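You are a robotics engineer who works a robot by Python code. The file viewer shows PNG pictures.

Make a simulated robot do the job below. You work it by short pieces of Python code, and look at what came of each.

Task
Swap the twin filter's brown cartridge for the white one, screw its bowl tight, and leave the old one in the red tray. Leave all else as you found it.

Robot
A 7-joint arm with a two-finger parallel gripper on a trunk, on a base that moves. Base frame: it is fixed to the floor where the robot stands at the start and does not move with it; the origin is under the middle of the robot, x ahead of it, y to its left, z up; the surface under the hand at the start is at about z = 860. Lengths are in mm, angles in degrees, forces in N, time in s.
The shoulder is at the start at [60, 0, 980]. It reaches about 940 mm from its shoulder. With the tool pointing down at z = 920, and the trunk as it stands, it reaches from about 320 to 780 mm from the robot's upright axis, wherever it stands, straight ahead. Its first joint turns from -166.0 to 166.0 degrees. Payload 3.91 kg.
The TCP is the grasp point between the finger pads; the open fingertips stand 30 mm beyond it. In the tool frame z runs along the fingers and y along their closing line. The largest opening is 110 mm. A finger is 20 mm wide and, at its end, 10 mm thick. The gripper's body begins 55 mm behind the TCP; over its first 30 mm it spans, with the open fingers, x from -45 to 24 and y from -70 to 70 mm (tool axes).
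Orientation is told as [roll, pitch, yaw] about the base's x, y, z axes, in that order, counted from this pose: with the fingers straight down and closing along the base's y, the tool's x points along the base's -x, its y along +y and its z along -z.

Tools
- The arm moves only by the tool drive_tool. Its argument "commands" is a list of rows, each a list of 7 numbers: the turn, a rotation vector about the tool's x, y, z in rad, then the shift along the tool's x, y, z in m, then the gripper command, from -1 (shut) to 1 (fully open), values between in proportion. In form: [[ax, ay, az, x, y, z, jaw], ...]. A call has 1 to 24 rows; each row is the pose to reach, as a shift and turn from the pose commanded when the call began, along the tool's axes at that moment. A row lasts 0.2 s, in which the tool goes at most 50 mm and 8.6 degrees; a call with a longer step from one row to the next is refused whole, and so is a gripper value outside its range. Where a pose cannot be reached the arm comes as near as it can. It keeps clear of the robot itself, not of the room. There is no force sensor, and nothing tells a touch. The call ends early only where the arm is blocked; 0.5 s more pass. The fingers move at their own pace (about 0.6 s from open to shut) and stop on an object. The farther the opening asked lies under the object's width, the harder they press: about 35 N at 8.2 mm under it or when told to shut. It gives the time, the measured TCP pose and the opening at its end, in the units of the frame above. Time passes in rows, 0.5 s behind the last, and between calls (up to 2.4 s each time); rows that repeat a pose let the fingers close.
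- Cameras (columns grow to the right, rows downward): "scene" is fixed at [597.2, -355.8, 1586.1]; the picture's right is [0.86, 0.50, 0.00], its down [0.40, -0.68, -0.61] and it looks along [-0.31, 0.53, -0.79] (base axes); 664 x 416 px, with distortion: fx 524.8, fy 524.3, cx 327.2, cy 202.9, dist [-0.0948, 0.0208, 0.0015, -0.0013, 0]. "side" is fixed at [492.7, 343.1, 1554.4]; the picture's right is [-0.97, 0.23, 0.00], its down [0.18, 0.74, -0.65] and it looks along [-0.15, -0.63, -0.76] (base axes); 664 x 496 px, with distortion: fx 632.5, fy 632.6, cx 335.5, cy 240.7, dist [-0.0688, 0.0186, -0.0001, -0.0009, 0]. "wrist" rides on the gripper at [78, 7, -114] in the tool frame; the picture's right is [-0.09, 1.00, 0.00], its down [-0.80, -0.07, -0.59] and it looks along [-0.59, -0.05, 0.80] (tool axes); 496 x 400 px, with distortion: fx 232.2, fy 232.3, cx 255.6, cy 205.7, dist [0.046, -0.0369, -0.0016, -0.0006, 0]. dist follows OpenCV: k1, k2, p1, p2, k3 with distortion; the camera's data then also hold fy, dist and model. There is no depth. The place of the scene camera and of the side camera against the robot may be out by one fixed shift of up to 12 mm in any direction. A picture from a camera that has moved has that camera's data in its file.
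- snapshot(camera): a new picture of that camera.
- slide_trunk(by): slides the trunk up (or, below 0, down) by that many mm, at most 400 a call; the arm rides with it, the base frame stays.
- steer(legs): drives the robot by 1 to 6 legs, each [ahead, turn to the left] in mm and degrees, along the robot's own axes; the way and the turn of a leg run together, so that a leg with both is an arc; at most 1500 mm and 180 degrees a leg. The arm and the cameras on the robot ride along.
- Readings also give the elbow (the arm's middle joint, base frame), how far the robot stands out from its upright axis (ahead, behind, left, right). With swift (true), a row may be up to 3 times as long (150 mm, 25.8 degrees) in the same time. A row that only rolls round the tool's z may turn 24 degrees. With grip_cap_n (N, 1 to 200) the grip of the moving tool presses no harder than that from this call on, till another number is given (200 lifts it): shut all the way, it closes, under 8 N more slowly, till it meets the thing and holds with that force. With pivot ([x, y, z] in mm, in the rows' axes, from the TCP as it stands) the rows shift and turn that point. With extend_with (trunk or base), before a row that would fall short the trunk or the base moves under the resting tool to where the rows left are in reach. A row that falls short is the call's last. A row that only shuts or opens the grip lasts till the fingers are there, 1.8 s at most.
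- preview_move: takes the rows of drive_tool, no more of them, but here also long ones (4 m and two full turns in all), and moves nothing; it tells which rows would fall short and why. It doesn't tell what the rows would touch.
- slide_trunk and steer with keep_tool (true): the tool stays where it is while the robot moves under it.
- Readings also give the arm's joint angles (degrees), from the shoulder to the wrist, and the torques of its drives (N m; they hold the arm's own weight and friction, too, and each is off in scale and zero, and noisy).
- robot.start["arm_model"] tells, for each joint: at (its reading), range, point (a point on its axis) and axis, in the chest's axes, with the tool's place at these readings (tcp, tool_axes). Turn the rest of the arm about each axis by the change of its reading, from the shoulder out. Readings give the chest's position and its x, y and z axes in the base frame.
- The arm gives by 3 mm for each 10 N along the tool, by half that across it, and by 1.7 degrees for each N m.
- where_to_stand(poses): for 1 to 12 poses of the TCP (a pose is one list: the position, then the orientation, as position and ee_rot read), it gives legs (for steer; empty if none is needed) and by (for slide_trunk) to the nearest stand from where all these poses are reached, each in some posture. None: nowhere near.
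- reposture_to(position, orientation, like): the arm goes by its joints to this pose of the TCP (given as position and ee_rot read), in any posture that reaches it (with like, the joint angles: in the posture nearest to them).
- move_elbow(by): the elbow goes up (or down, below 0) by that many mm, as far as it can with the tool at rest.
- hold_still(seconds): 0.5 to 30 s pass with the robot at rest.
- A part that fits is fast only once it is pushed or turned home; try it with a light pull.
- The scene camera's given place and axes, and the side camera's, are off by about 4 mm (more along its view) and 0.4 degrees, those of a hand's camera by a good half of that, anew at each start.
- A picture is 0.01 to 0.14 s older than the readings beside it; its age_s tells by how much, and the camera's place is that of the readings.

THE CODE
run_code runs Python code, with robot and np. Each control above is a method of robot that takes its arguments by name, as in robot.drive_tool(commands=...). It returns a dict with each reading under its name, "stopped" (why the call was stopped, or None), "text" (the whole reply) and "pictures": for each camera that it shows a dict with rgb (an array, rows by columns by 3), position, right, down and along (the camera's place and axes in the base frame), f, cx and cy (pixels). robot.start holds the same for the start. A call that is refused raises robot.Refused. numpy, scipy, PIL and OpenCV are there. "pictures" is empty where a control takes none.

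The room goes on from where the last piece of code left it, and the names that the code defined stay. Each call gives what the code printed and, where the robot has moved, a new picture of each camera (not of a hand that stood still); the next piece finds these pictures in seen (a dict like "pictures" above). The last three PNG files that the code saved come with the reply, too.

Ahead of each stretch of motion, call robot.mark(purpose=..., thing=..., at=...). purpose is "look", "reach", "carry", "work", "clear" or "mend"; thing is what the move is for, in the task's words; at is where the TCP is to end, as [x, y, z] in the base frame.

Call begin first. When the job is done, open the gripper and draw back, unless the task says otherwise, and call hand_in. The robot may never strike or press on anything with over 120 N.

Request:
begin()

```text
The code runs in /workdir/runs/start0.
clock: 0.0
position: [383.5, -83.8, 1140.5]
ee_rot: [0.0, 0.0, 0.0]
width: 109.9
joint angles: [10.4, -8.4, -3.5, 106.9, -0.5, 81.4, -13.8]
joint torques: [0.34, -6.46, 0.32, -8.5, -0.06, -0.1, 0.03]
elbow: [41.5, 1.6, 1360.0]
trunk travel left (down, up): [-425.0, 185.0]
robot x, y, heading: [-0.1, -1.4, 0.1]
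stands out: [430.0, 250.0, 258.0, 258.0]
chest position: [-0.0, 0.2, 980.0]
chest axes: [[1.0, 0.0, 0.0], [0.0, 1.0, -0.0001], [0.0, 0.0001, 1.0]]
at 0 s; pictures: scene, wrist, side
```

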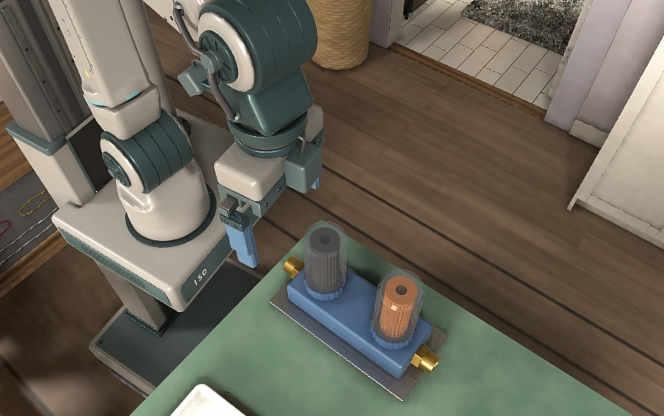

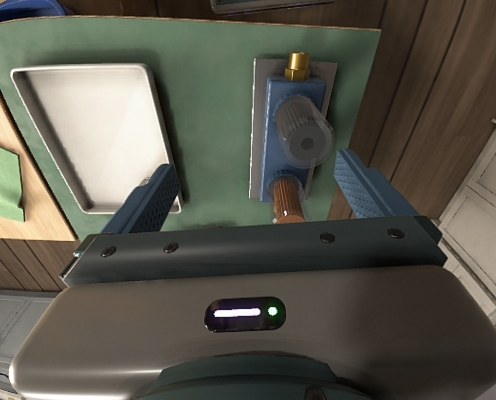

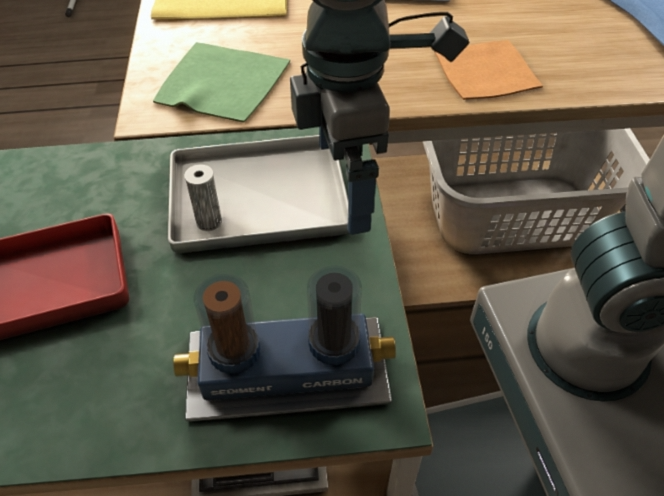

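```python
import cv2, json
from PIL import Image
print(robot.start.keys())
for k,v in robot.start.items():
    if k not in ('pictures',): print(k, v)
for k,p in robot.start['pictures'].items():
    print(k,{a:(b if a!='rgb' else b.shape) for a,b in p.items()})
P=robot.start['pictures']
def crop(p,box,s,name):
    im=Image.fromarray(p['rgb']).crop(box); im=im.resize((im.width*s,im.height*s),Image.BICUBIC); im.save(name)
crop(P['side'],(160,250,410,430),5,'a.png')
crop(P['scene'],(260,205,460,410),5,'b.png')
crop(P['wrist'],(230,40,380,240),5,'c.png')
```

```text
dict_keys(['stopped', 'text', 'clock', 'position', 'ee_rot', 'width', 'joint angles', 'joint torques', 'elbow', 'trunk travel left (down, up)', 'robot x, y, heading', 'stands out', 'chest position', 'chest axes', 'pictures', 'arm_model'])
stopped None
text clock: 0.0
position: [383.5, -83.8, 1140.5]
ee_rot: [0.0, 0.0, 0.0]
width: 109.9
joint angles: [10.4, -8.4, -3.5, 106.9, -0.5, 81.4, -13.8]
joint torques: [0.34, -6.46, 0.32, -8.5, -0.06, -0.1, 0.03]
elbow: [41.5, 1.6, 1360.0]
trunk travel left (down, up): [-425.0, 185.0]
robot x, y, heading: [-0.1, -1.4, 0.1]
stands out: [430.0, 250.0, 258.0, 258.0]
chest position: [-0.0, 0.2, 980.0]
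chest axes: [[1.0, 0.0, 0.0], [0.0, 1.0, -0.0001], [0.0, 0.0001, 1.0]]
clock 0.0
position [383.5, -83.8, 1140.5]
ee_rot [0.0, 0.0, 0.0]
width 109.9
joint angles [10.4, -8.4, -3.5, 106.9, -0.5, 81.4, -13.8]
joint torques [0.34, -6.46, 0.32, -8.5, -0.06, -0.1, 0.03]
elbow [41.5, 1.6, 1360.0]
trunk travel left (down, up) [-425.0, 185.0]
robot x, y, heading [-0.1, -1.4, 0.1]
stands out [430.0, 250.0, 258.0, 258.0]
chest position [-0.0, 0.2, 980.0]
chest axes [[1.0, 0.0, 0.0], [0.0, 1.0, -0.0001], [0.0, 0.0001, 1.0]]
arm_model {'at': [10.39, -8.35, -3.54, 106.9, -0.52, 81.44, -13.81], 'range': [[-164.0, 164.0], [-84.0, 118.0], [-147.0, 147.0], [2.0, 147.0], [-164.0, 164.0], [-115.0, 115.0], [-172.0, 172.0]], 'point': [[60.0, 0.0, -159.9], [60.0, -0.1, 0.1], [43.7, 2.9, 112.9], [42.0, 0.9, 381.5], [154.9, -27.3, 402.2], [383.5, -83.4, 366.8], [383.5, -83.4, 296.8]], 'axis': [[0.0, 0.0001, -1.0], [0.1804, 0.9836, 0.0001], [-0.1429, 0.0261, 0.9894], [0.24, 0.9707, 0.009], [0.9603, -0.236, -0.1488], [0.2387, 0.9711, 0.0001], [0.0001, 0.0001, -1.0]], 'slides': [False, False, False, False, False, False, False], 'tcp': [383.5, -83.4, 161.8], 'tool_axes': [[-1.0, 0.0001, -0.0001], [0.0001, 1.0, 0.0001], [0.0001, 0.0001, -1.0]]}
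scene {'position': array([ 597.2, -355.8, 1586.1]), 'right': array([0.8637, 0.5041, 0.    ]), 'down': array([ 0.3976, -0.6813, -0.6146]), 'along': array([-0.3098,  0.5308, -0.7889]), 'f': 524.8, 'cx': 327.2, 'cy': 202.9, 'fy': 524.3, 'dist': array([-0.0948,  0.0208,  0.0015, -0.0013,  0.    ]), 'model': 'radial', 'age_s': 0.02, 'rgb': (416, 664, 3)}
wrist {'position': array([ 306.8,  -75.6, 1256.1]), 'right': array([8.90e-02, 9.96e-01, 9.00e-04]), 'down': array([ 0.8009, -0.072 ,  0.5945]), 'along': array([ 0.5922, -0.0522, -0.8041]), 'f': 232.2, 'cx': 255.6, 'cy': 205.7, 'fy': 232.3, 'dist': array([ 0.046 , -0.0369, -0.0016, -0.0006,  0.    ]), 'model': 'radial', 'age_s': 0.026, 'rgb': (400, 496, 3)}
side {'position': array([ 492.7,  343.1, 1554.4]), 'right': array([-0.973 ,  0.2309,  0.    ]), 'down': array([ 0.1754,  0.7393, -0.6502]), 'along': array([-0.1501, -0.6326, -0.7598]), 'f': 632.5, 'cx': 335.5, 'cy': 240.7, 'fy': 632.6, 'dist': array([-0.0688,  0.0186, -0.0001, -0.0009,  0.    ]), 'model': 'radial', 'age_s': 0.015, 'rgb': (496, 664, 3)}
at 0 s; pictures: a.png, b.png, c.png
```

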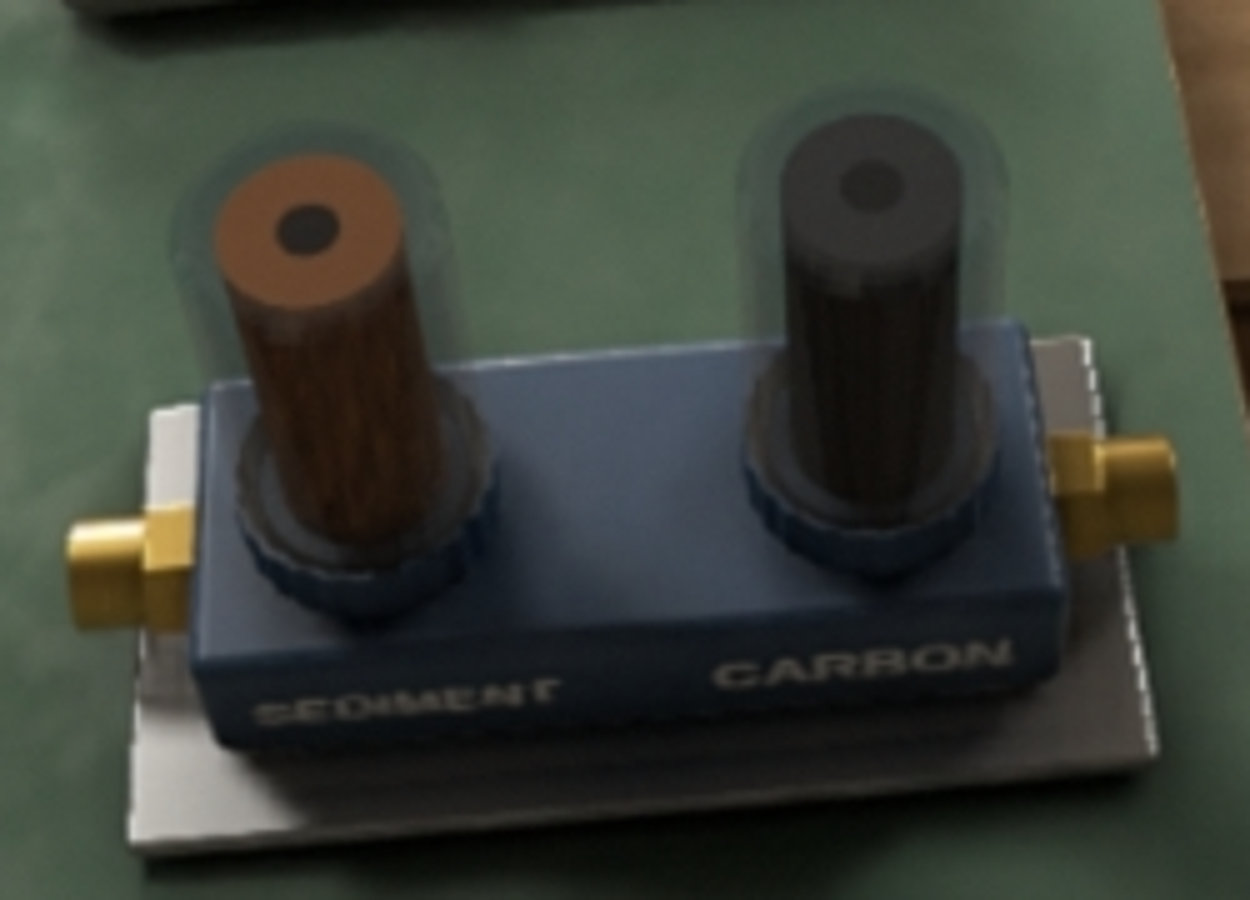

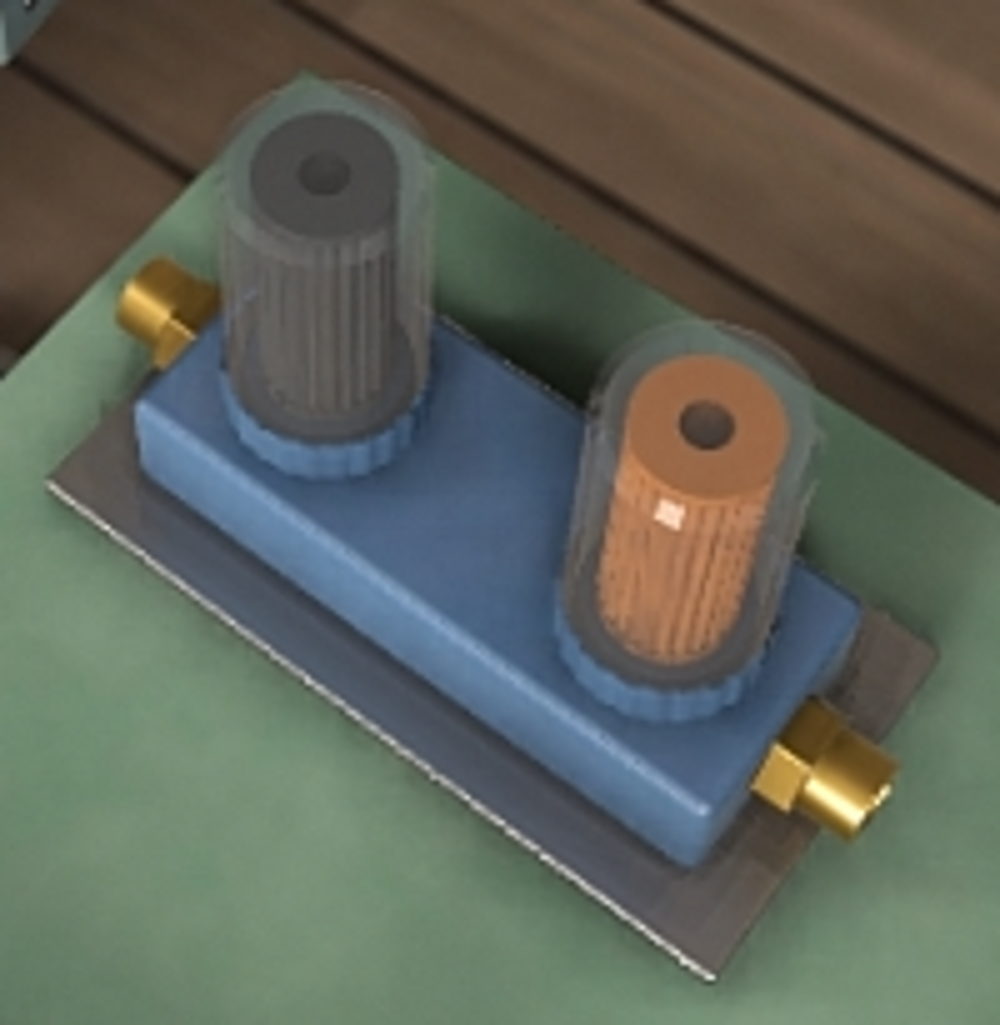

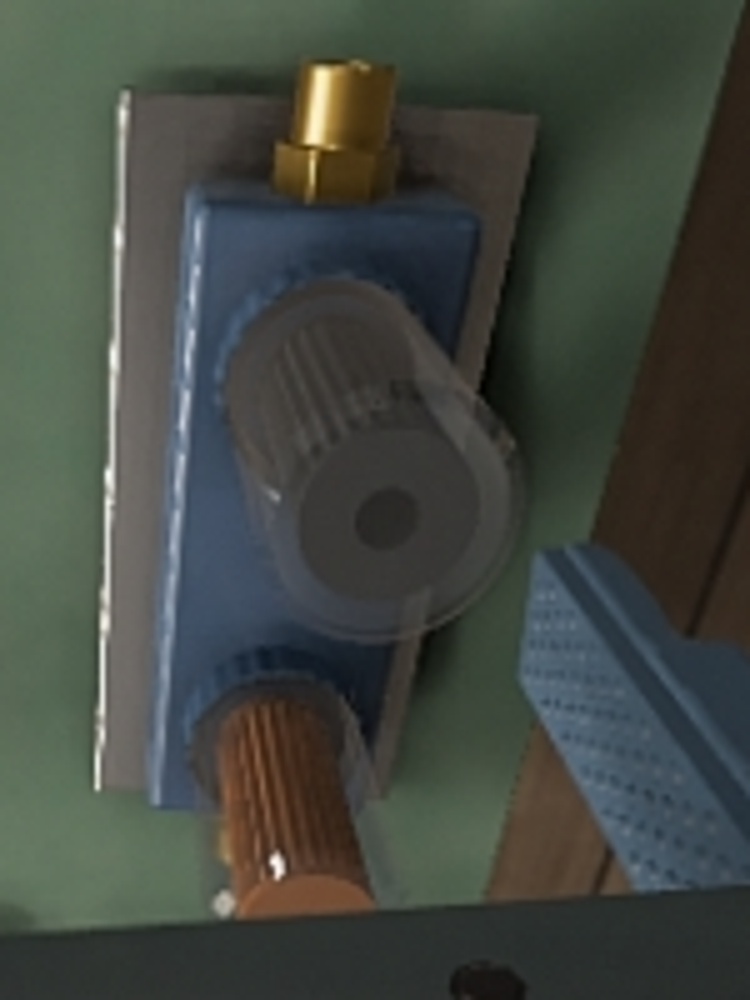

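```python
from scipy.spatial.transform import Rotation as Rot
from scipy.optimize import least_squares
def K(p): return np.array([[p['f'],0,p['cx']],[0,p.get('fy',p['f']),p['cy']],[0,0,1.]])
def RC(p): return np.array([p['right'],p['down'],p['along']])
def ray(p,uv):
    n=cv2.undistortPointsIter(np.array([[uv]],float),K(p),np.array(p['dist'],float),None,None,(3,100,1e-10))[0,0]
    d=RC(p).T@np.array([n[0],n[1],1]); return np.array(p['position'],float),d/np.linalg.norm(d)
def proj(p,X):
    X=np.atleast_2d(np.array(X,float)); c=(X-p['position'])@RC(p).T
    return cv2.projectPoints(c,np.zeros(3),np.zeros(3),K(p),np.array(p['dist'],float))[0][:,0]
def onz(p,uv,z):
    o,d=ray(p,uv); return o+d*(z-o[2])/d[2]
def tri(*obs):
    A=np.zeros((3,3));b=np.zeros(3);R=[]
    for p,uv in obs:
        o,d=ray(p,uv);M=np.eye(3)-np.outer(d,d);A+=M;b+=M@o;R.append((o,M))
    X=np.linalg.solve(A,b); return X.round(1),[round(float(np.linalg.norm(M@(X-o))),1) for o,M in R]
def U(box,s,x,y): return (box[0]+(x+.5)/s-.5, box[1]+(y+.5)/s-.5)
S=lambda x,y:(P['side'],U((160,250),5,x,y))
C=lambda x,y:(P['scene'],U((260,205),5,x,y))
W=lambda x,y:(P['wrist'],U((230,40),5,x,y))
print('brown top',tri(S(308,230),C(705,425)))
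print('black top',tri(S(872,185),C(324,173)),tri(S(872,185),C(324,173),W(386,519)),tri(S(872,185),W(386,519)),tri(C(324,173),W(386,519)))
print('plate c -x-y',tri(S(1088,340),C(48,484)),tri(S(1088,340),C(48,484),W(124,92)))
print('plate c +x-y',tri(S(150,410),C(714,980)),tri(S(150,410),C(714,980),W(98,790)))
print('plate c +x+y',tri(S(130,845),C(938,650)))
print('plate c -x+y',tri(S(1158,752),W(538,116)))
print('blue top +x-y',tri(S(208,386),C(705,812)))
print('blue top -x-y',tri(S(1022,325),C(140,402)), tri(S(1022,325),C(140,402),W(200,203)))
print('blue top +x+y',tri(S(194,660),C(858,603)))
crop(P['side'],(150,125,380,265),5,'a.png')
crop(P['side'],(0,190,200,360),5,'b.png')
crop(P['wrist'],(0,40,250,250),4,'c.png')
```

```text
brown top (array([ 520. ,  -50. , 1028.3]), [0.6, 0.6])
black top (array([ 405. ,  -33.8, 1029.4]), [0.1, 0.1]) (array([ 403.6,  -32.9, 1027.9]), [2.1, 1.0, 2.6]) (array([ 403. ,  -32.8, 1028.7]), [2.2, 2.2]) (array([ 403.1,  -30.6, 1023.7]), [0.2, 0.2])
plate c -x-y (array([337. , -83.6, 875.3]), [0.5, 0.5]) (array([336.6, -82. , 875.3]), [1.5, 1.6, 2.6])
plate c +x-y (array([ 573.9, -117.5,  875.6]), [1.1, 1.1]) (array([ 572.6, -115.5,  871.6]), [4.0, 2.3, 4.9])
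plate c +x+y (array([5.889e+02, 2.000e-01, 8.767e+02]), [1.4, 1.4])
plate c -x+y (array([352.1,  33. , 879.6]), [0.6, 0.6])
blue top +x-y (array([554.4, -92.8, 917.3]), [0.7, 0.7])
blue top -x-y (array([360.9, -64.7, 918. ]), [0.3, 0.3]) (array([359.9, -63.6, 917.2]), [1.6, 1.1, 2.4])
blue top +x+y (array([564.9, -19.4, 919.6]), [1.2, 1.2])
at 0 s; pictures: a.png, b.png, c.png
```

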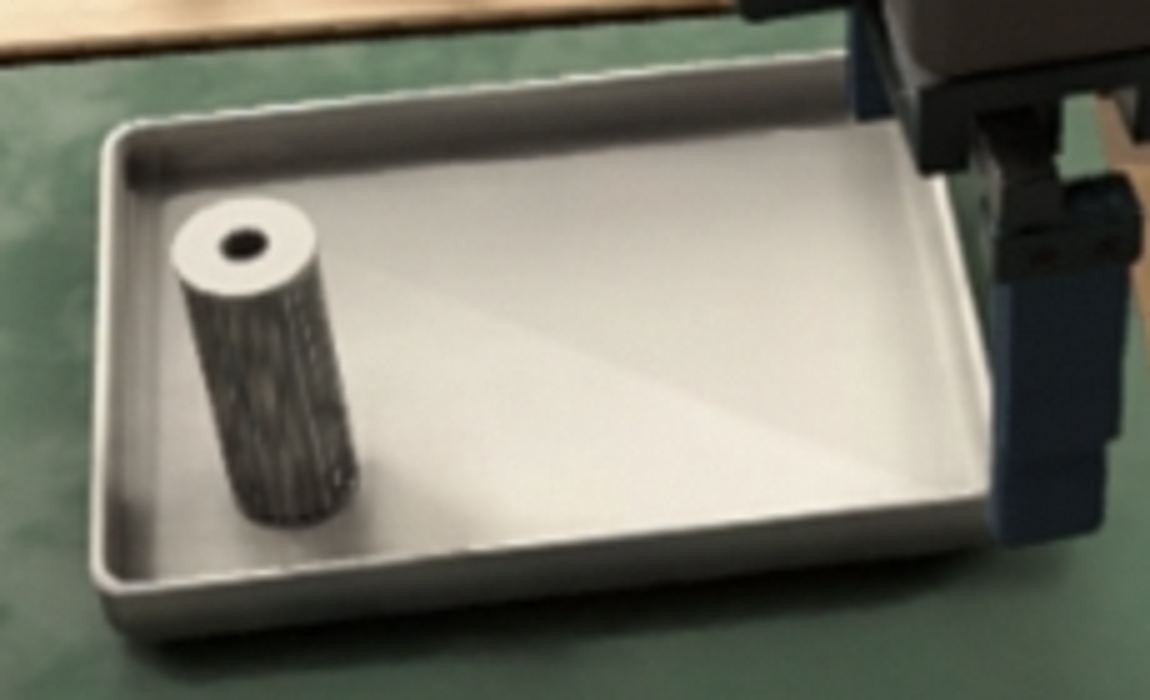

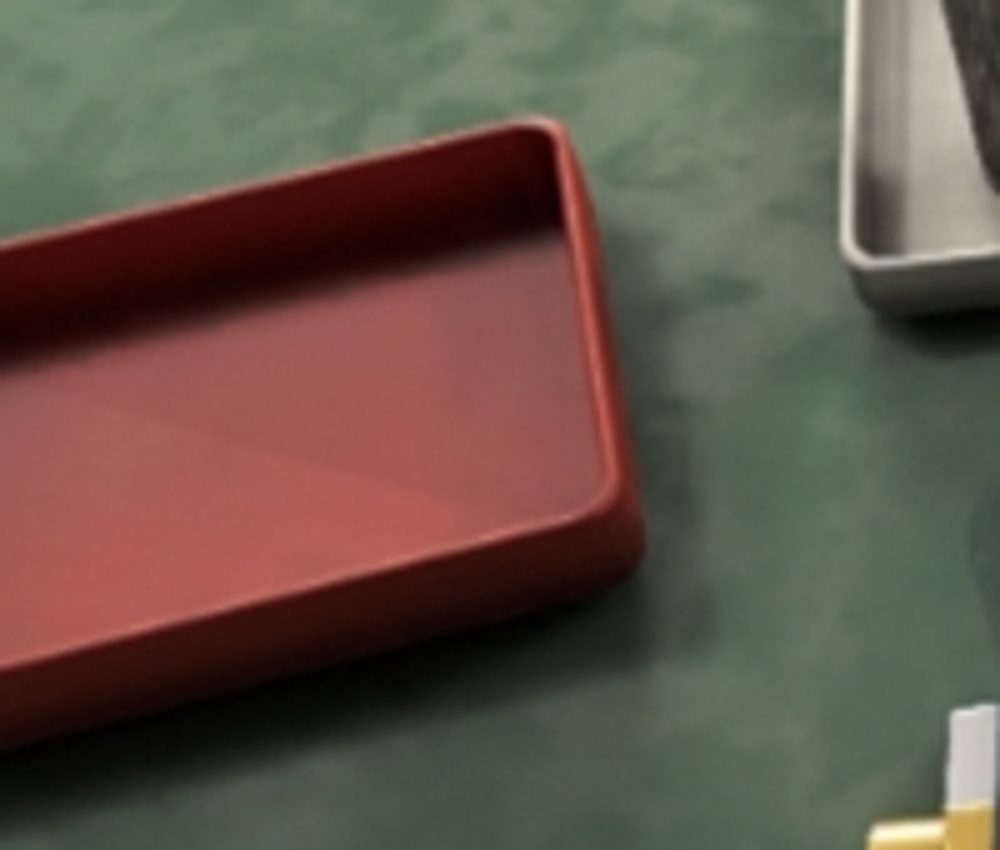

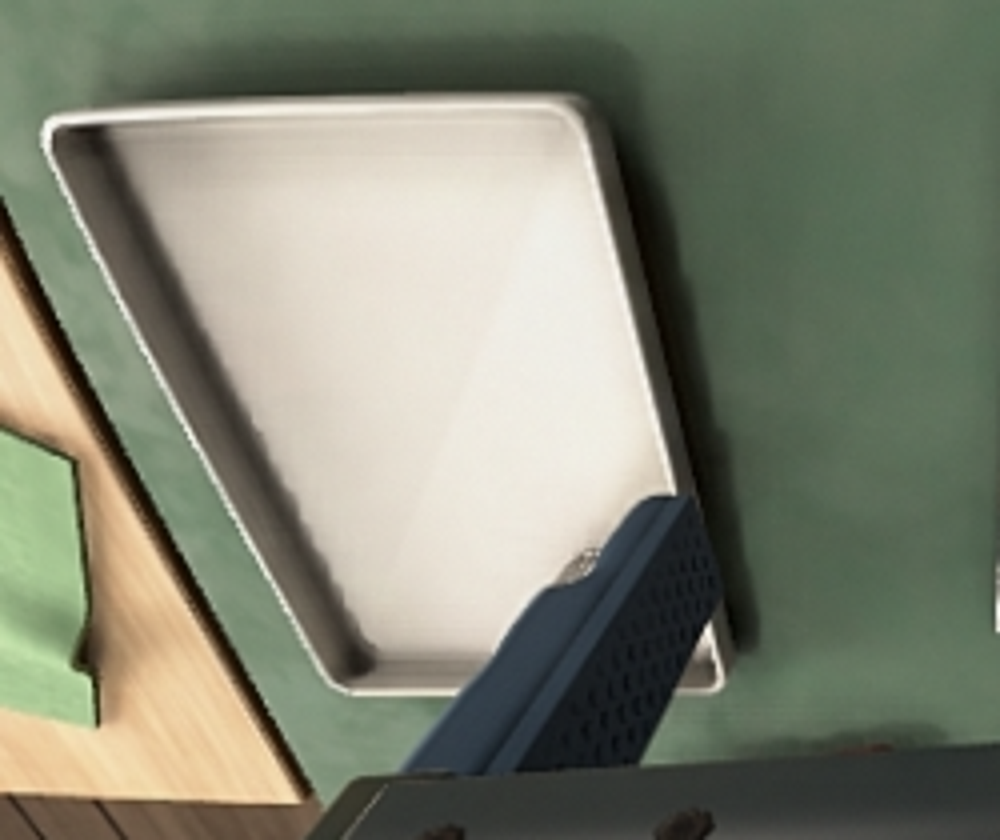

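```python
def overlay(p,box,s,name,pts=(),lines=()):
    im=np.array(Image.fromarray(p['rgb']).crop(box).resize(((box[2]-box[0])*s,(box[3]-box[1])*s),Image.BICUBIC)).copy()
    f=lambda X:((proj(p,X)-box[:2]+.5)*s-.5)
    for X in pts:
        u=f(X)[0]; cv2.circle(im,(int(round(u[0])),int(round(u[1]))),3,(255,0,255),-1)
    for L in lines:
        u=f(L); cv2.polylines(im,[np.round(u*16).astype(np.int32)],False,(255,255,0),1,cv2.LINE_AA,4)
    Image.fromarray(im).save(name)
def circ(c,r,n=60):
    t=np.linspace(0,2*np.pi,n); return np.c_[c[0]+r*np.cos(t),c[1]+r*np.sin(t),c[2]+0*t]
t=np.array([383.5,-83.8,1140.5])
L=[]
for sg in (1,-1):
    L.append([t+[a,sg*b,-30] for a,b in [(-10,55),(10,55),(10,65),(-10,65),(-10,55)]])
overlay(P['side'],(310,130,400,250),8,'a.png',lines=L)
overlay(P['scene'],(210,160,335,280),8,'b.png',lines=L)
overlay(P['wrist'],(90,130,430,250),4,'c.png',lines=L)
```

```text
at 0 s; pictures: a.png, b.png, c.png
```

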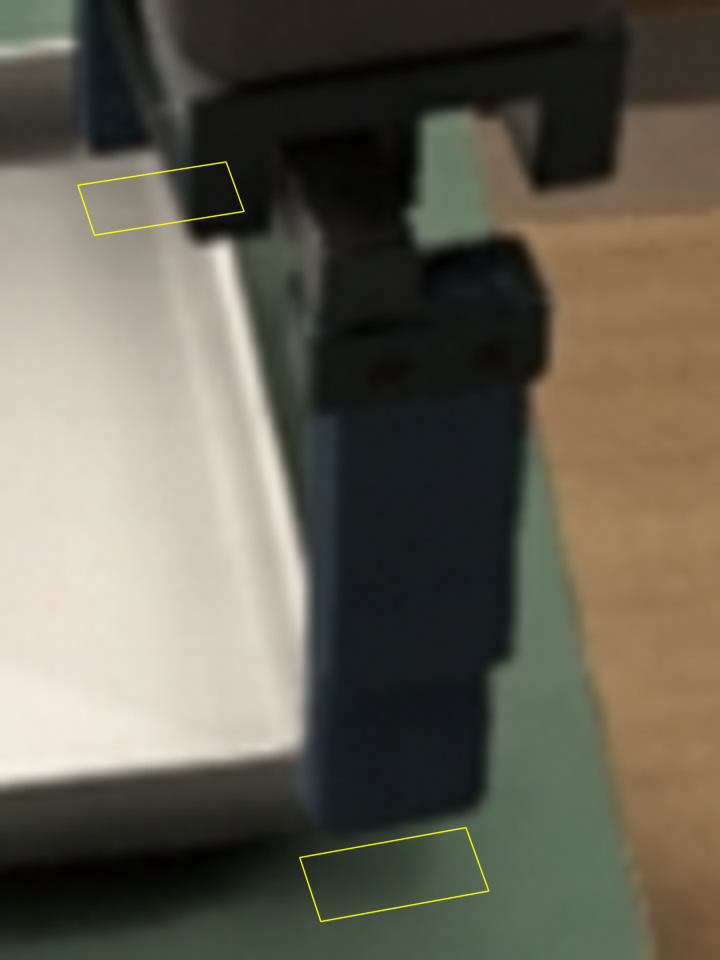

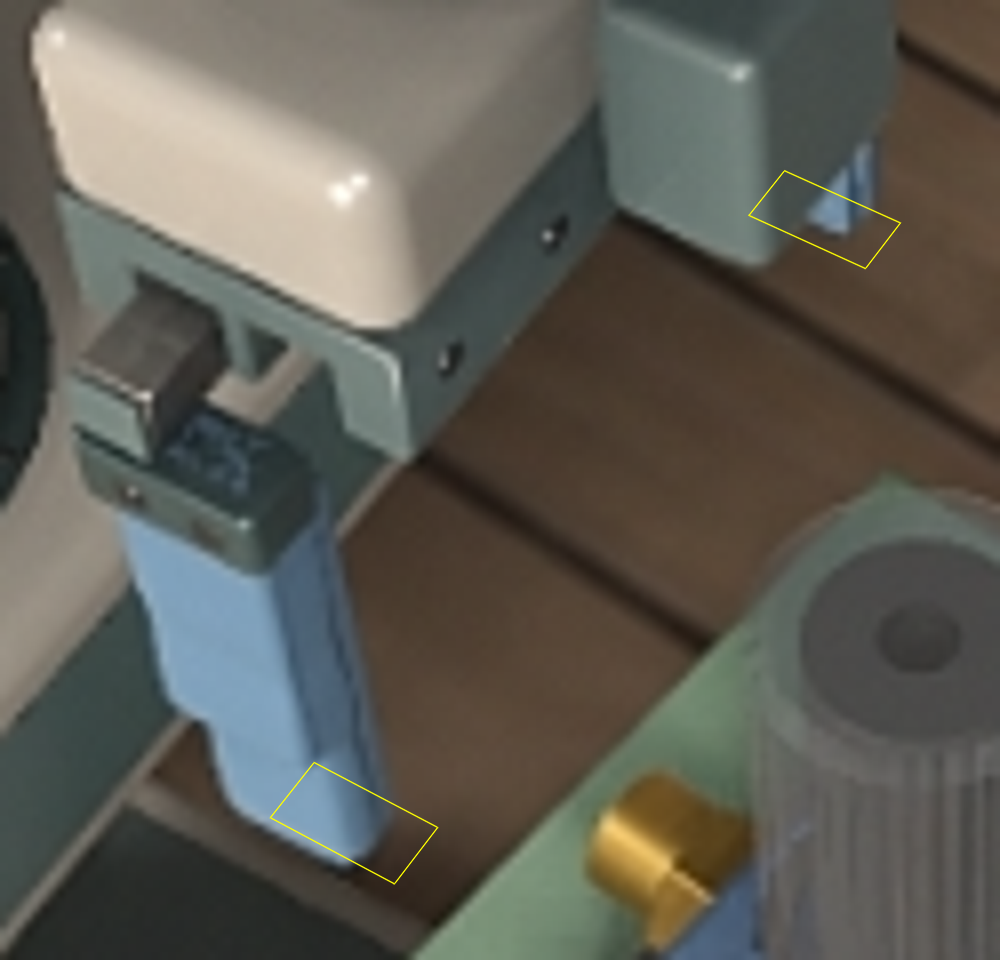

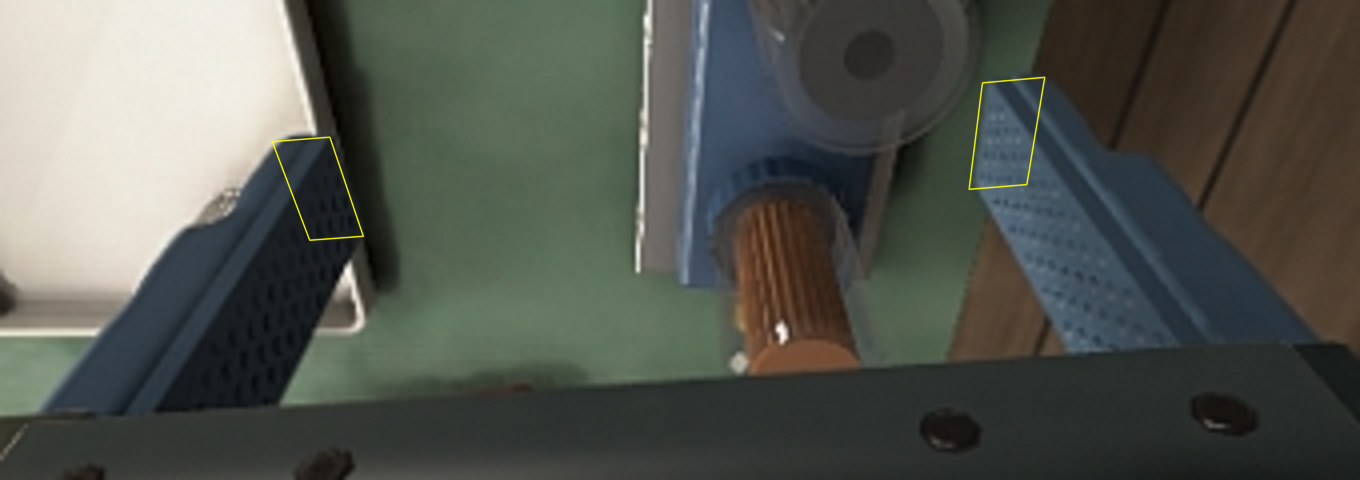

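```python
S2=lambda x,y:('side',U((310,130),8,x,y)); C2=lambda x,y:('scene',U((210,160),8,x,y))
known=[(t+[10,65,-30],S2(321,836)),(t+[-10,65,-30],S2(488,806)),(t+[10,-55,-30],S2(90,157)),
       (t+[-10,-65,-30],C2(228,806)),(t+[10,-65,-30],C2(350,872)),(t+[10,-55,-30],C2(390,820)),(t+[10,55,-30],C2(843,238))]
s_=lambda x,y:('side',U((160,250),5,x,y)); c_=lambda x,y:('scene',U((260,205),5,x,y)); w_=lambda x,y:('wrist',U((230,40),5,x,y))
feats={'brown':[s_(308,230),c_(705,425)],'black':[s_(872,185),c_(324,173),w_(386,519)],
 'p1':[s_(1088,340),c_(48,484),w_(124,92)],'p2':[s_(150,410),c_(714,980),w_(98,790)],'p3':[s_(130,845),c_(938,650)],'p4':[s_(1158,752),w_(538,116)],
 'b1':[s_(208,386),c_(705,812)],'b2':[s_(1022,325),c_(140,402),w_(200,203)],'b3':[s_(194,660),c_(858,603)]}
def adj(p,d,r):
    q=dict(p); R=Rot.from_rotvec(r).as_matrix()
    q['position']=np.array(p['position'])+d
    for k in('right','down','along'): q[k]=R@np.array(p[k])
    return q
def cams(x):
    return {'side':adj(P['side'],x[0:3]+x[3:6],x[6:9]),'scene':adj(P['scene'],x[0:3]+x[9:12],x[12:15]),'wrist':adj(P['wrist'],x[15:18],x[18:21])}
names=list(feats)
x0=np.r_[np.zeros(21),np.concatenate([tri(*[(P[c],uv) for c,uv in feats[n]])[0] for n in names])]
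def res(x):
    cm=cams(x); r=[x[0:3]/7,x[3:6]/2.5,x[6:9]/.004,x[9:12]/2.5,x[12:15]/.004,x[15:18]/1.5,x[18:21]/.0025]
    for X,(c,uv) in known: r.append((proj(cm[c],X)[0]-uv)/1.0)
    for i,n in enumerate(names):
        for c,uv in feats[n]: r.append((proj(cm[c],x[21+3*i:24+3*i])[0]-uv)/.5)
    return np.concatenate(r)
sol=least_squares(res,x0,x_scale=np.r_[[1]*6,[.002]*3,[1]*3,[.002]*3,[1]*3,[.002]*3,[1]*(3*len(names))])
np.set_printoptions(suppress=True,precision=3,linewidth=150)
print(sol.cost,sol.x[:21]); 
for i,n in enumerate(names): print(n,sol.x[21+3*i:24+3*i].round(1))
print(sol.fun[21:].round(1))
CM=cams(sol.x); XC=sol.x[:21].copy()
```

```text
6.463113145803499 [ 1.145  6.704 -9.072 -0.206 -0.444  1.377 -0.    -0.001 -0.     0.352  1.299 -2.534 -0.003  0.002  0.002  0.764  0.713  0.891  0.    -0.001 -0.   ]
brown [ 521.   -45.2 1018.9]
black [ 406.   -29.1 1019.8]
p1 [337.9 -78.7 865.6]
p2 [ 574.7 -112.2  866.4]
p3 [589.8   5.  866.9]
p4 [354.   37.6 868.9]
b1 [555.4 -87.8 908.1]
b2 [361.5 -60.1 907.7]
b3 [565.8 -14.5 909.9]
[-0.1 -0.2  0.1 -0.3  0.4 -0.1 -0.  -0.2  0.5  0.   1.1 -0.7 -0.4  0.8  0.1 -0.   0.1  0.   0.  -0.1  0.2  0.1  0.  -0.1 -0.2  0.   0.  -0.1 -0.
 -0.2 -0.   0.4 -0.2 -0.3 -0.8  0.4 -0.2  0.1 -0.3 -0.1 -0.4 -0.1  0.2 -0.4  0.3 -0.1  0.3  0.1  0.5 -0.  -0.6  0.5  0.6  0.7 -0.2  0.1 -0.2 -0.1]
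at 0 s; pictures: none, as the robot has not moved
```

```python
B=np.array([521,-45.2])
L=[circ([*B,1019],18),circ([*B,1026],27),circ([*B,925],27),circ([*B,925],30),circ([*B,909],30)]
overlay(CM['side'],(185,265,275,385),9,'a.png',lines=L)
overlay(CM['scene'],(360,260,435,360),10,'b.png',lines=L)
for z in (955,960,965,970,975):
    print(z,onz(CM['side'],U((150,125),5,244,244),z).round(1), np.linalg.norm(onz(CM['side'],U((150,125),5,172,252),z)-onz(CM['side'],U((150,125),5,318,238),z)))
for z in (862,865,868):
    print(z,onz(CM['side'],U((150,125),5,298,528),z).round(1))
for z in (862,885,895):
  print('white tray',z,[onz(CM['side'],U((150,125),5,*q),z).round(0) for q in [(108,128),(92,592),(985,492),(845,52)]])
  print('  wrist',[onz(CM['wrist'],U((0,40),4,*q),z).round(0) for q in [(335,693),(722,693),(578,98),(42,120)]])
  print('red tray',z,[onz(CM['side'],U((0,190),5,*q),z).round(0) for q in [(555,115),(618,510),(0,668),(0,245),(645,570),(0,750)]])
```

```text
955 [ 531.  -303.7  955. ] 39.532126684322925
960 [ 530.6 -298.1  960. ] 39.1980736526348
965 [ 530.3 -292.6  965. ] 38.86402062094667
970 [ 530.  -287.1  970. ] 38.52996758925836
975 [ 529.7 -281.6  975. ] 38.19591455757022
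862 [ 532.5 -282.6  862. ]
865 [ 532.4 -279.8  865. ]
868 [ 532.2 -277.   868. ]
white tray 862 [array([ 575., -472.,  862.]), array([ 593., -272.,  862.]), array([ 336., -250.,  862.]), array([ 333., -453.,  862.])]
  wrist [array([ 585., -468.,  862.]), array([ 604., -264.,  862.]), array([ 332., -238.,  862.]), array([ 316., -441.,  862.])]
red tray 862 [array([ 673., -352.,  862.]), array([ 657., -199.,  862.]), array([ 818., -185.,  862.]), array([ 834., -338.,  862.]), array([ 651., -178.,  862.]), array([ 815., -158.,  862.])]
white tray 885 [array([ 573., -445.,  885.]), array([ 589., -251.,  885.]), array([ 341., -230.,  885.]), array([ 338., -426.,  885.])]
  wrist [array([ 569., -445.,  885.]), array([ 586., -253.,  885.]), array([ 331., -228.,  885.]), array([ 316., -420.,  885.])]
red tray 885 [array([ 667., -329.,  885.]), array([ 652., -181.,  885.]), array([ 807., -167.,  885.]), array([ 822., -315.,  885.]), array([ 645., -160.,  885.]), array([ 805., -141.,  885.])]
white tray 895 [array([ 571., -433.,  895.]), array([ 588., -242.,  895.]), array([ 343., -221.,  895.]), array([ 341., -414.,  895.])]
  wrist [array([ 562., -435.,  895.]), array([ 579., -248.,  895.]), array([ 330., -224.,  895.]), array([ 316., -411.,  895.])]
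red tray 895 [array([ 665., -319.,  895.]), array([ 649., -173.,  895.]), array([ 802., -159.,  895.]), array([ 817., -305.,  895.]), array([ 643., -152.,  895.]), array([ 800., -134.,  895.])]
at 0 s; pictures: a.png, b.png
```

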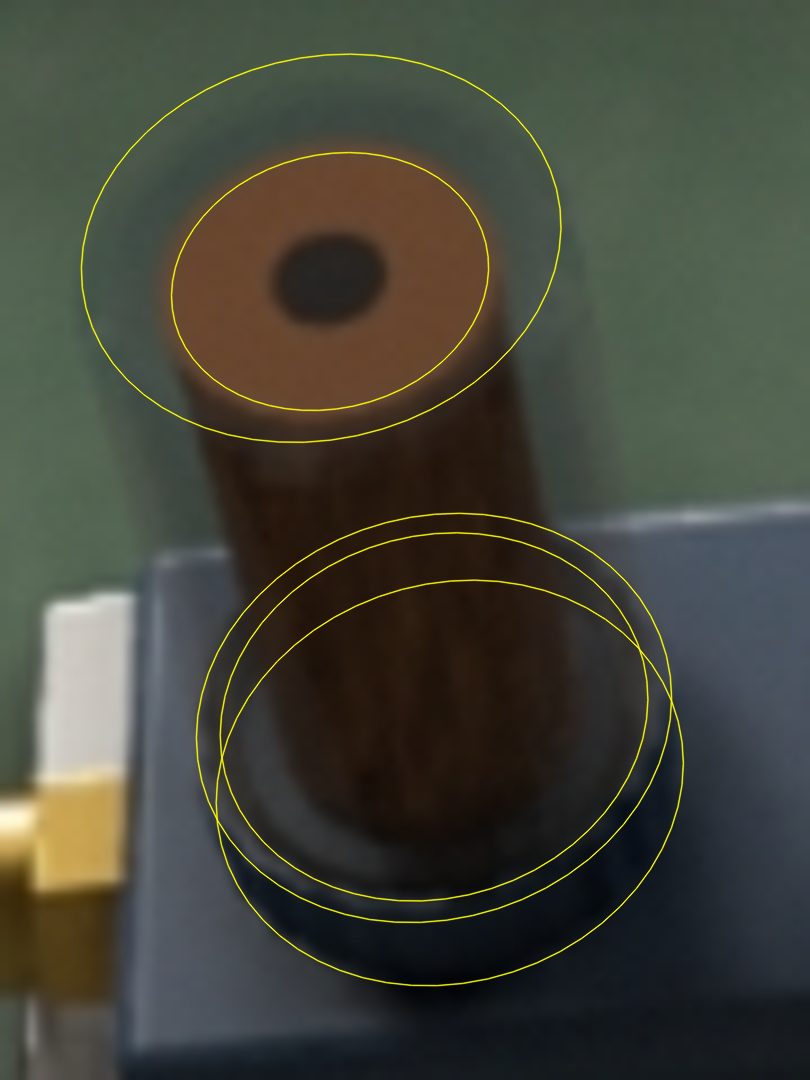

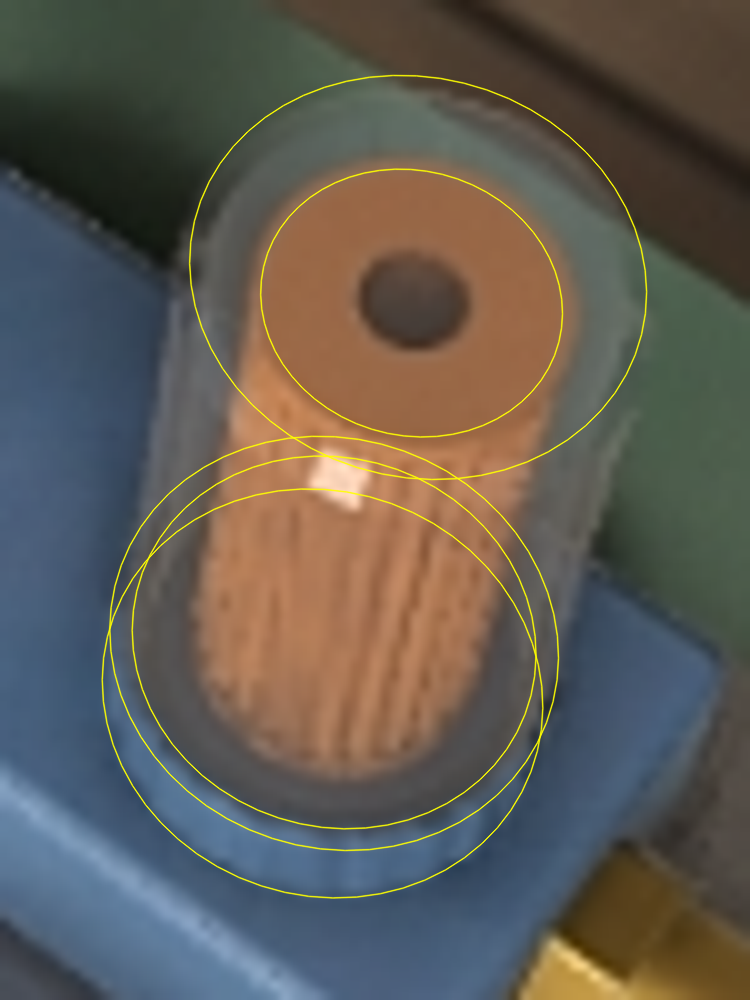

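```python
R0=np.diag([-1.,1,-1])
def Rof(rpy): return Rot.from_euler('xyz',rpy,degrees=True).as_matrix()@R0
def Ry(yaw): return Rof([0,0,yaw])
cmd={'p':np.array(robot.start['position'],float),'yaw':0.0,'w':110.}
def mkrows(poses):
    Rc=Ry(cmd['yaw']); rows=[]
    for p,yaw,w in poses:
        d=Rc.T@(np.array(p,float)-cmd['p'])/1000
        rows.append([0,0,-np.radians(yaw-cmd['yaw']),*d,float(np.clip(w/55-1,-1,1))])
    return [[float(v) for v in r] for r in rows]
log=[]
def show(r):
    print('t',r['clock'],'pos',r['position'],'rot',r['ee_rot'],'w',r['width'],'stop',r['stopped'],'\n   q',r['joint angles'],'tau',r['joint torques'])
def run(poses,**kw):
    global last
    r=robot.drive_tool(commands=mkrows(poses),**kw)
    cmd['p']=np.array(poses[-1][0],float);cmd['yaw']=poses[-1][1];cmd['w']=poses[-1][2]
    last=r; log.append((dict(cmd),{k:v for k,v in r.items() if k!='pictures'})); print('cmd',cmd['p'],cmd['yaw'],cmd['w']); show(r)
    if r['stopped']: print(r['text'])
    return r
def ease(n,a=0.3):
    # trapezoid speed profile, 0..1
    tt=np.linspace(0,1,2001); v=np.minimum(1,np.minimum(tt,1-tt)/a); s=np.cumsum(v); s/=s[-1]
    return np.interp(np.arange(1,n+1)/n,tt,s)
def line(p,yaw,w,n,frm=None,a=0.3):
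    p0,y0,w0=frm if frm is not None else (cmd['p'],cmd['yaw'],cmd['w'])
    p0=np.array(p0,float);p=np.array(p,float)
    return [(p0+(p-p0)*s,y0+(yaw-y0)*s,w0+(w-w0)*s) for s in ease(n,a)]
ps=line([521,-45.2,1080],-165,90,12)
pv=robot.preview_move(commands=mkrows(ps)); print(pv['text'])
```

```text
every row is in reach
at 0 s; pictures: scene, wrist, side
```

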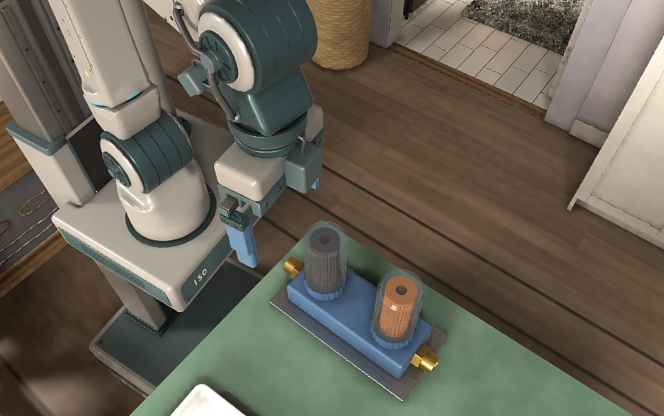

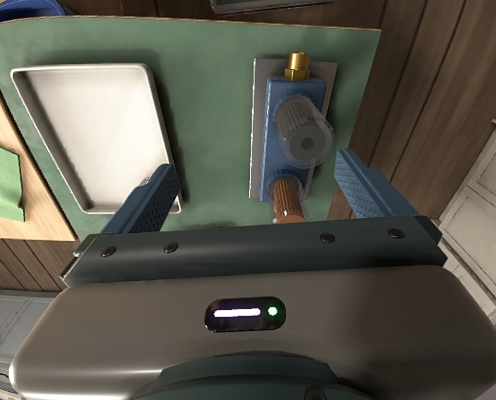

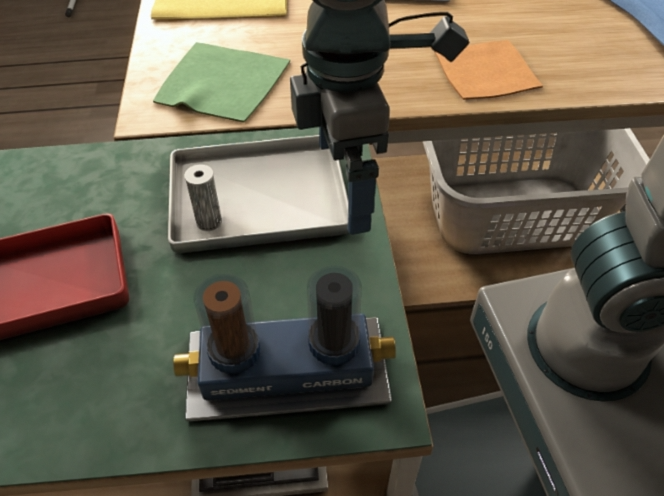

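```python
robot.mark(purpose='reach',thing="brown cartridge's bowl",at=[521,-45,995])
try:
    r=run(ps)
except robot.Refused as e:
    print('refused',e)
    ps=line([521,-45.2,1080],-165,90,12)
    r=run(ps,swift=True)
```

```text
refused row 3 steps farther than a row can; nothing moved
cmd [ 521.   -45.2 1080. ] -165.0 90.0
t 3.0 pos [520.6, -44.9, 1080.8] rot [-0.3, -0.1, -165.1] w 90.3 stop None 
   q [3.8, 12.1, -2.2, 93.4, 0.7, 74.6, 159.0] tau [0.5, -14.65, 0.19, -8.1, -0.06, -0.18, 0.0]
at 3 s; pictures: scene, wrist, side
```

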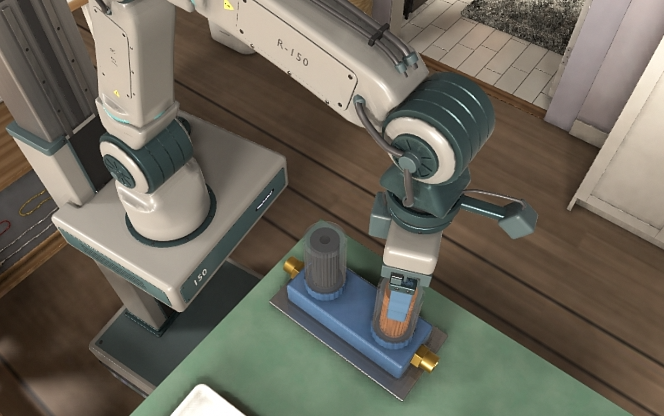

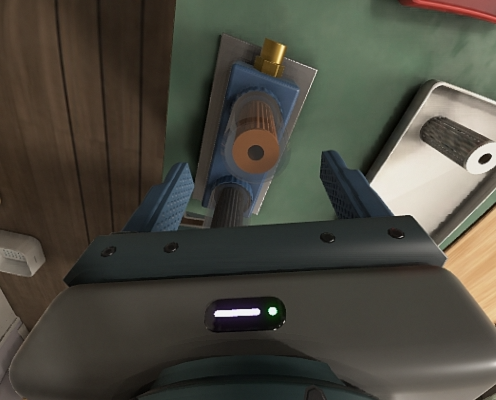

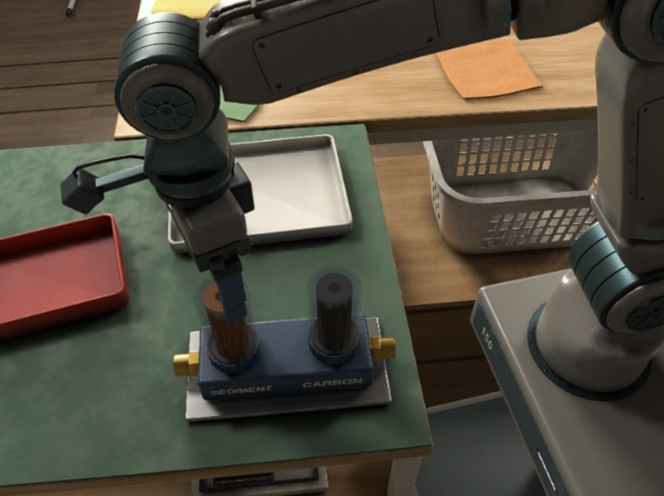

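```python
P1=dict(seen)
w=P1['wrist']; print({a:b for a,b in w.items() if a!='rgb'})
L=[circ([*B,1019],19.3),circ([*B,1025],27.5),circ([*B,909],30)]
overlay(w,(190,20,330,220),6,'a.png',lines=L)
overlay(w,(396,70,496,200),8,'b.png',lines=[circ([531,-300,958],19.3),circ([531,-300,863],19.3)])
```

```text
{'position': array([ 599.8,  -30.7, 1194.4]), 'right': array([ 0.17 , -0.986, -0.004]), 'down': array([-0.791, -0.139,  0.596]), 'along': array([-0.588, -0.098, -0.803]), 'f': 232.2, 'cx': 255.6, 'cy': 205.7, 'fy': 232.3, 'dist': array([ 0.046, -0.037, -0.002, -0.001,  0.   ]), 'model': 'radial', 'age_s': 0.033}
at 3 s; pictures: a.png, b.png
```

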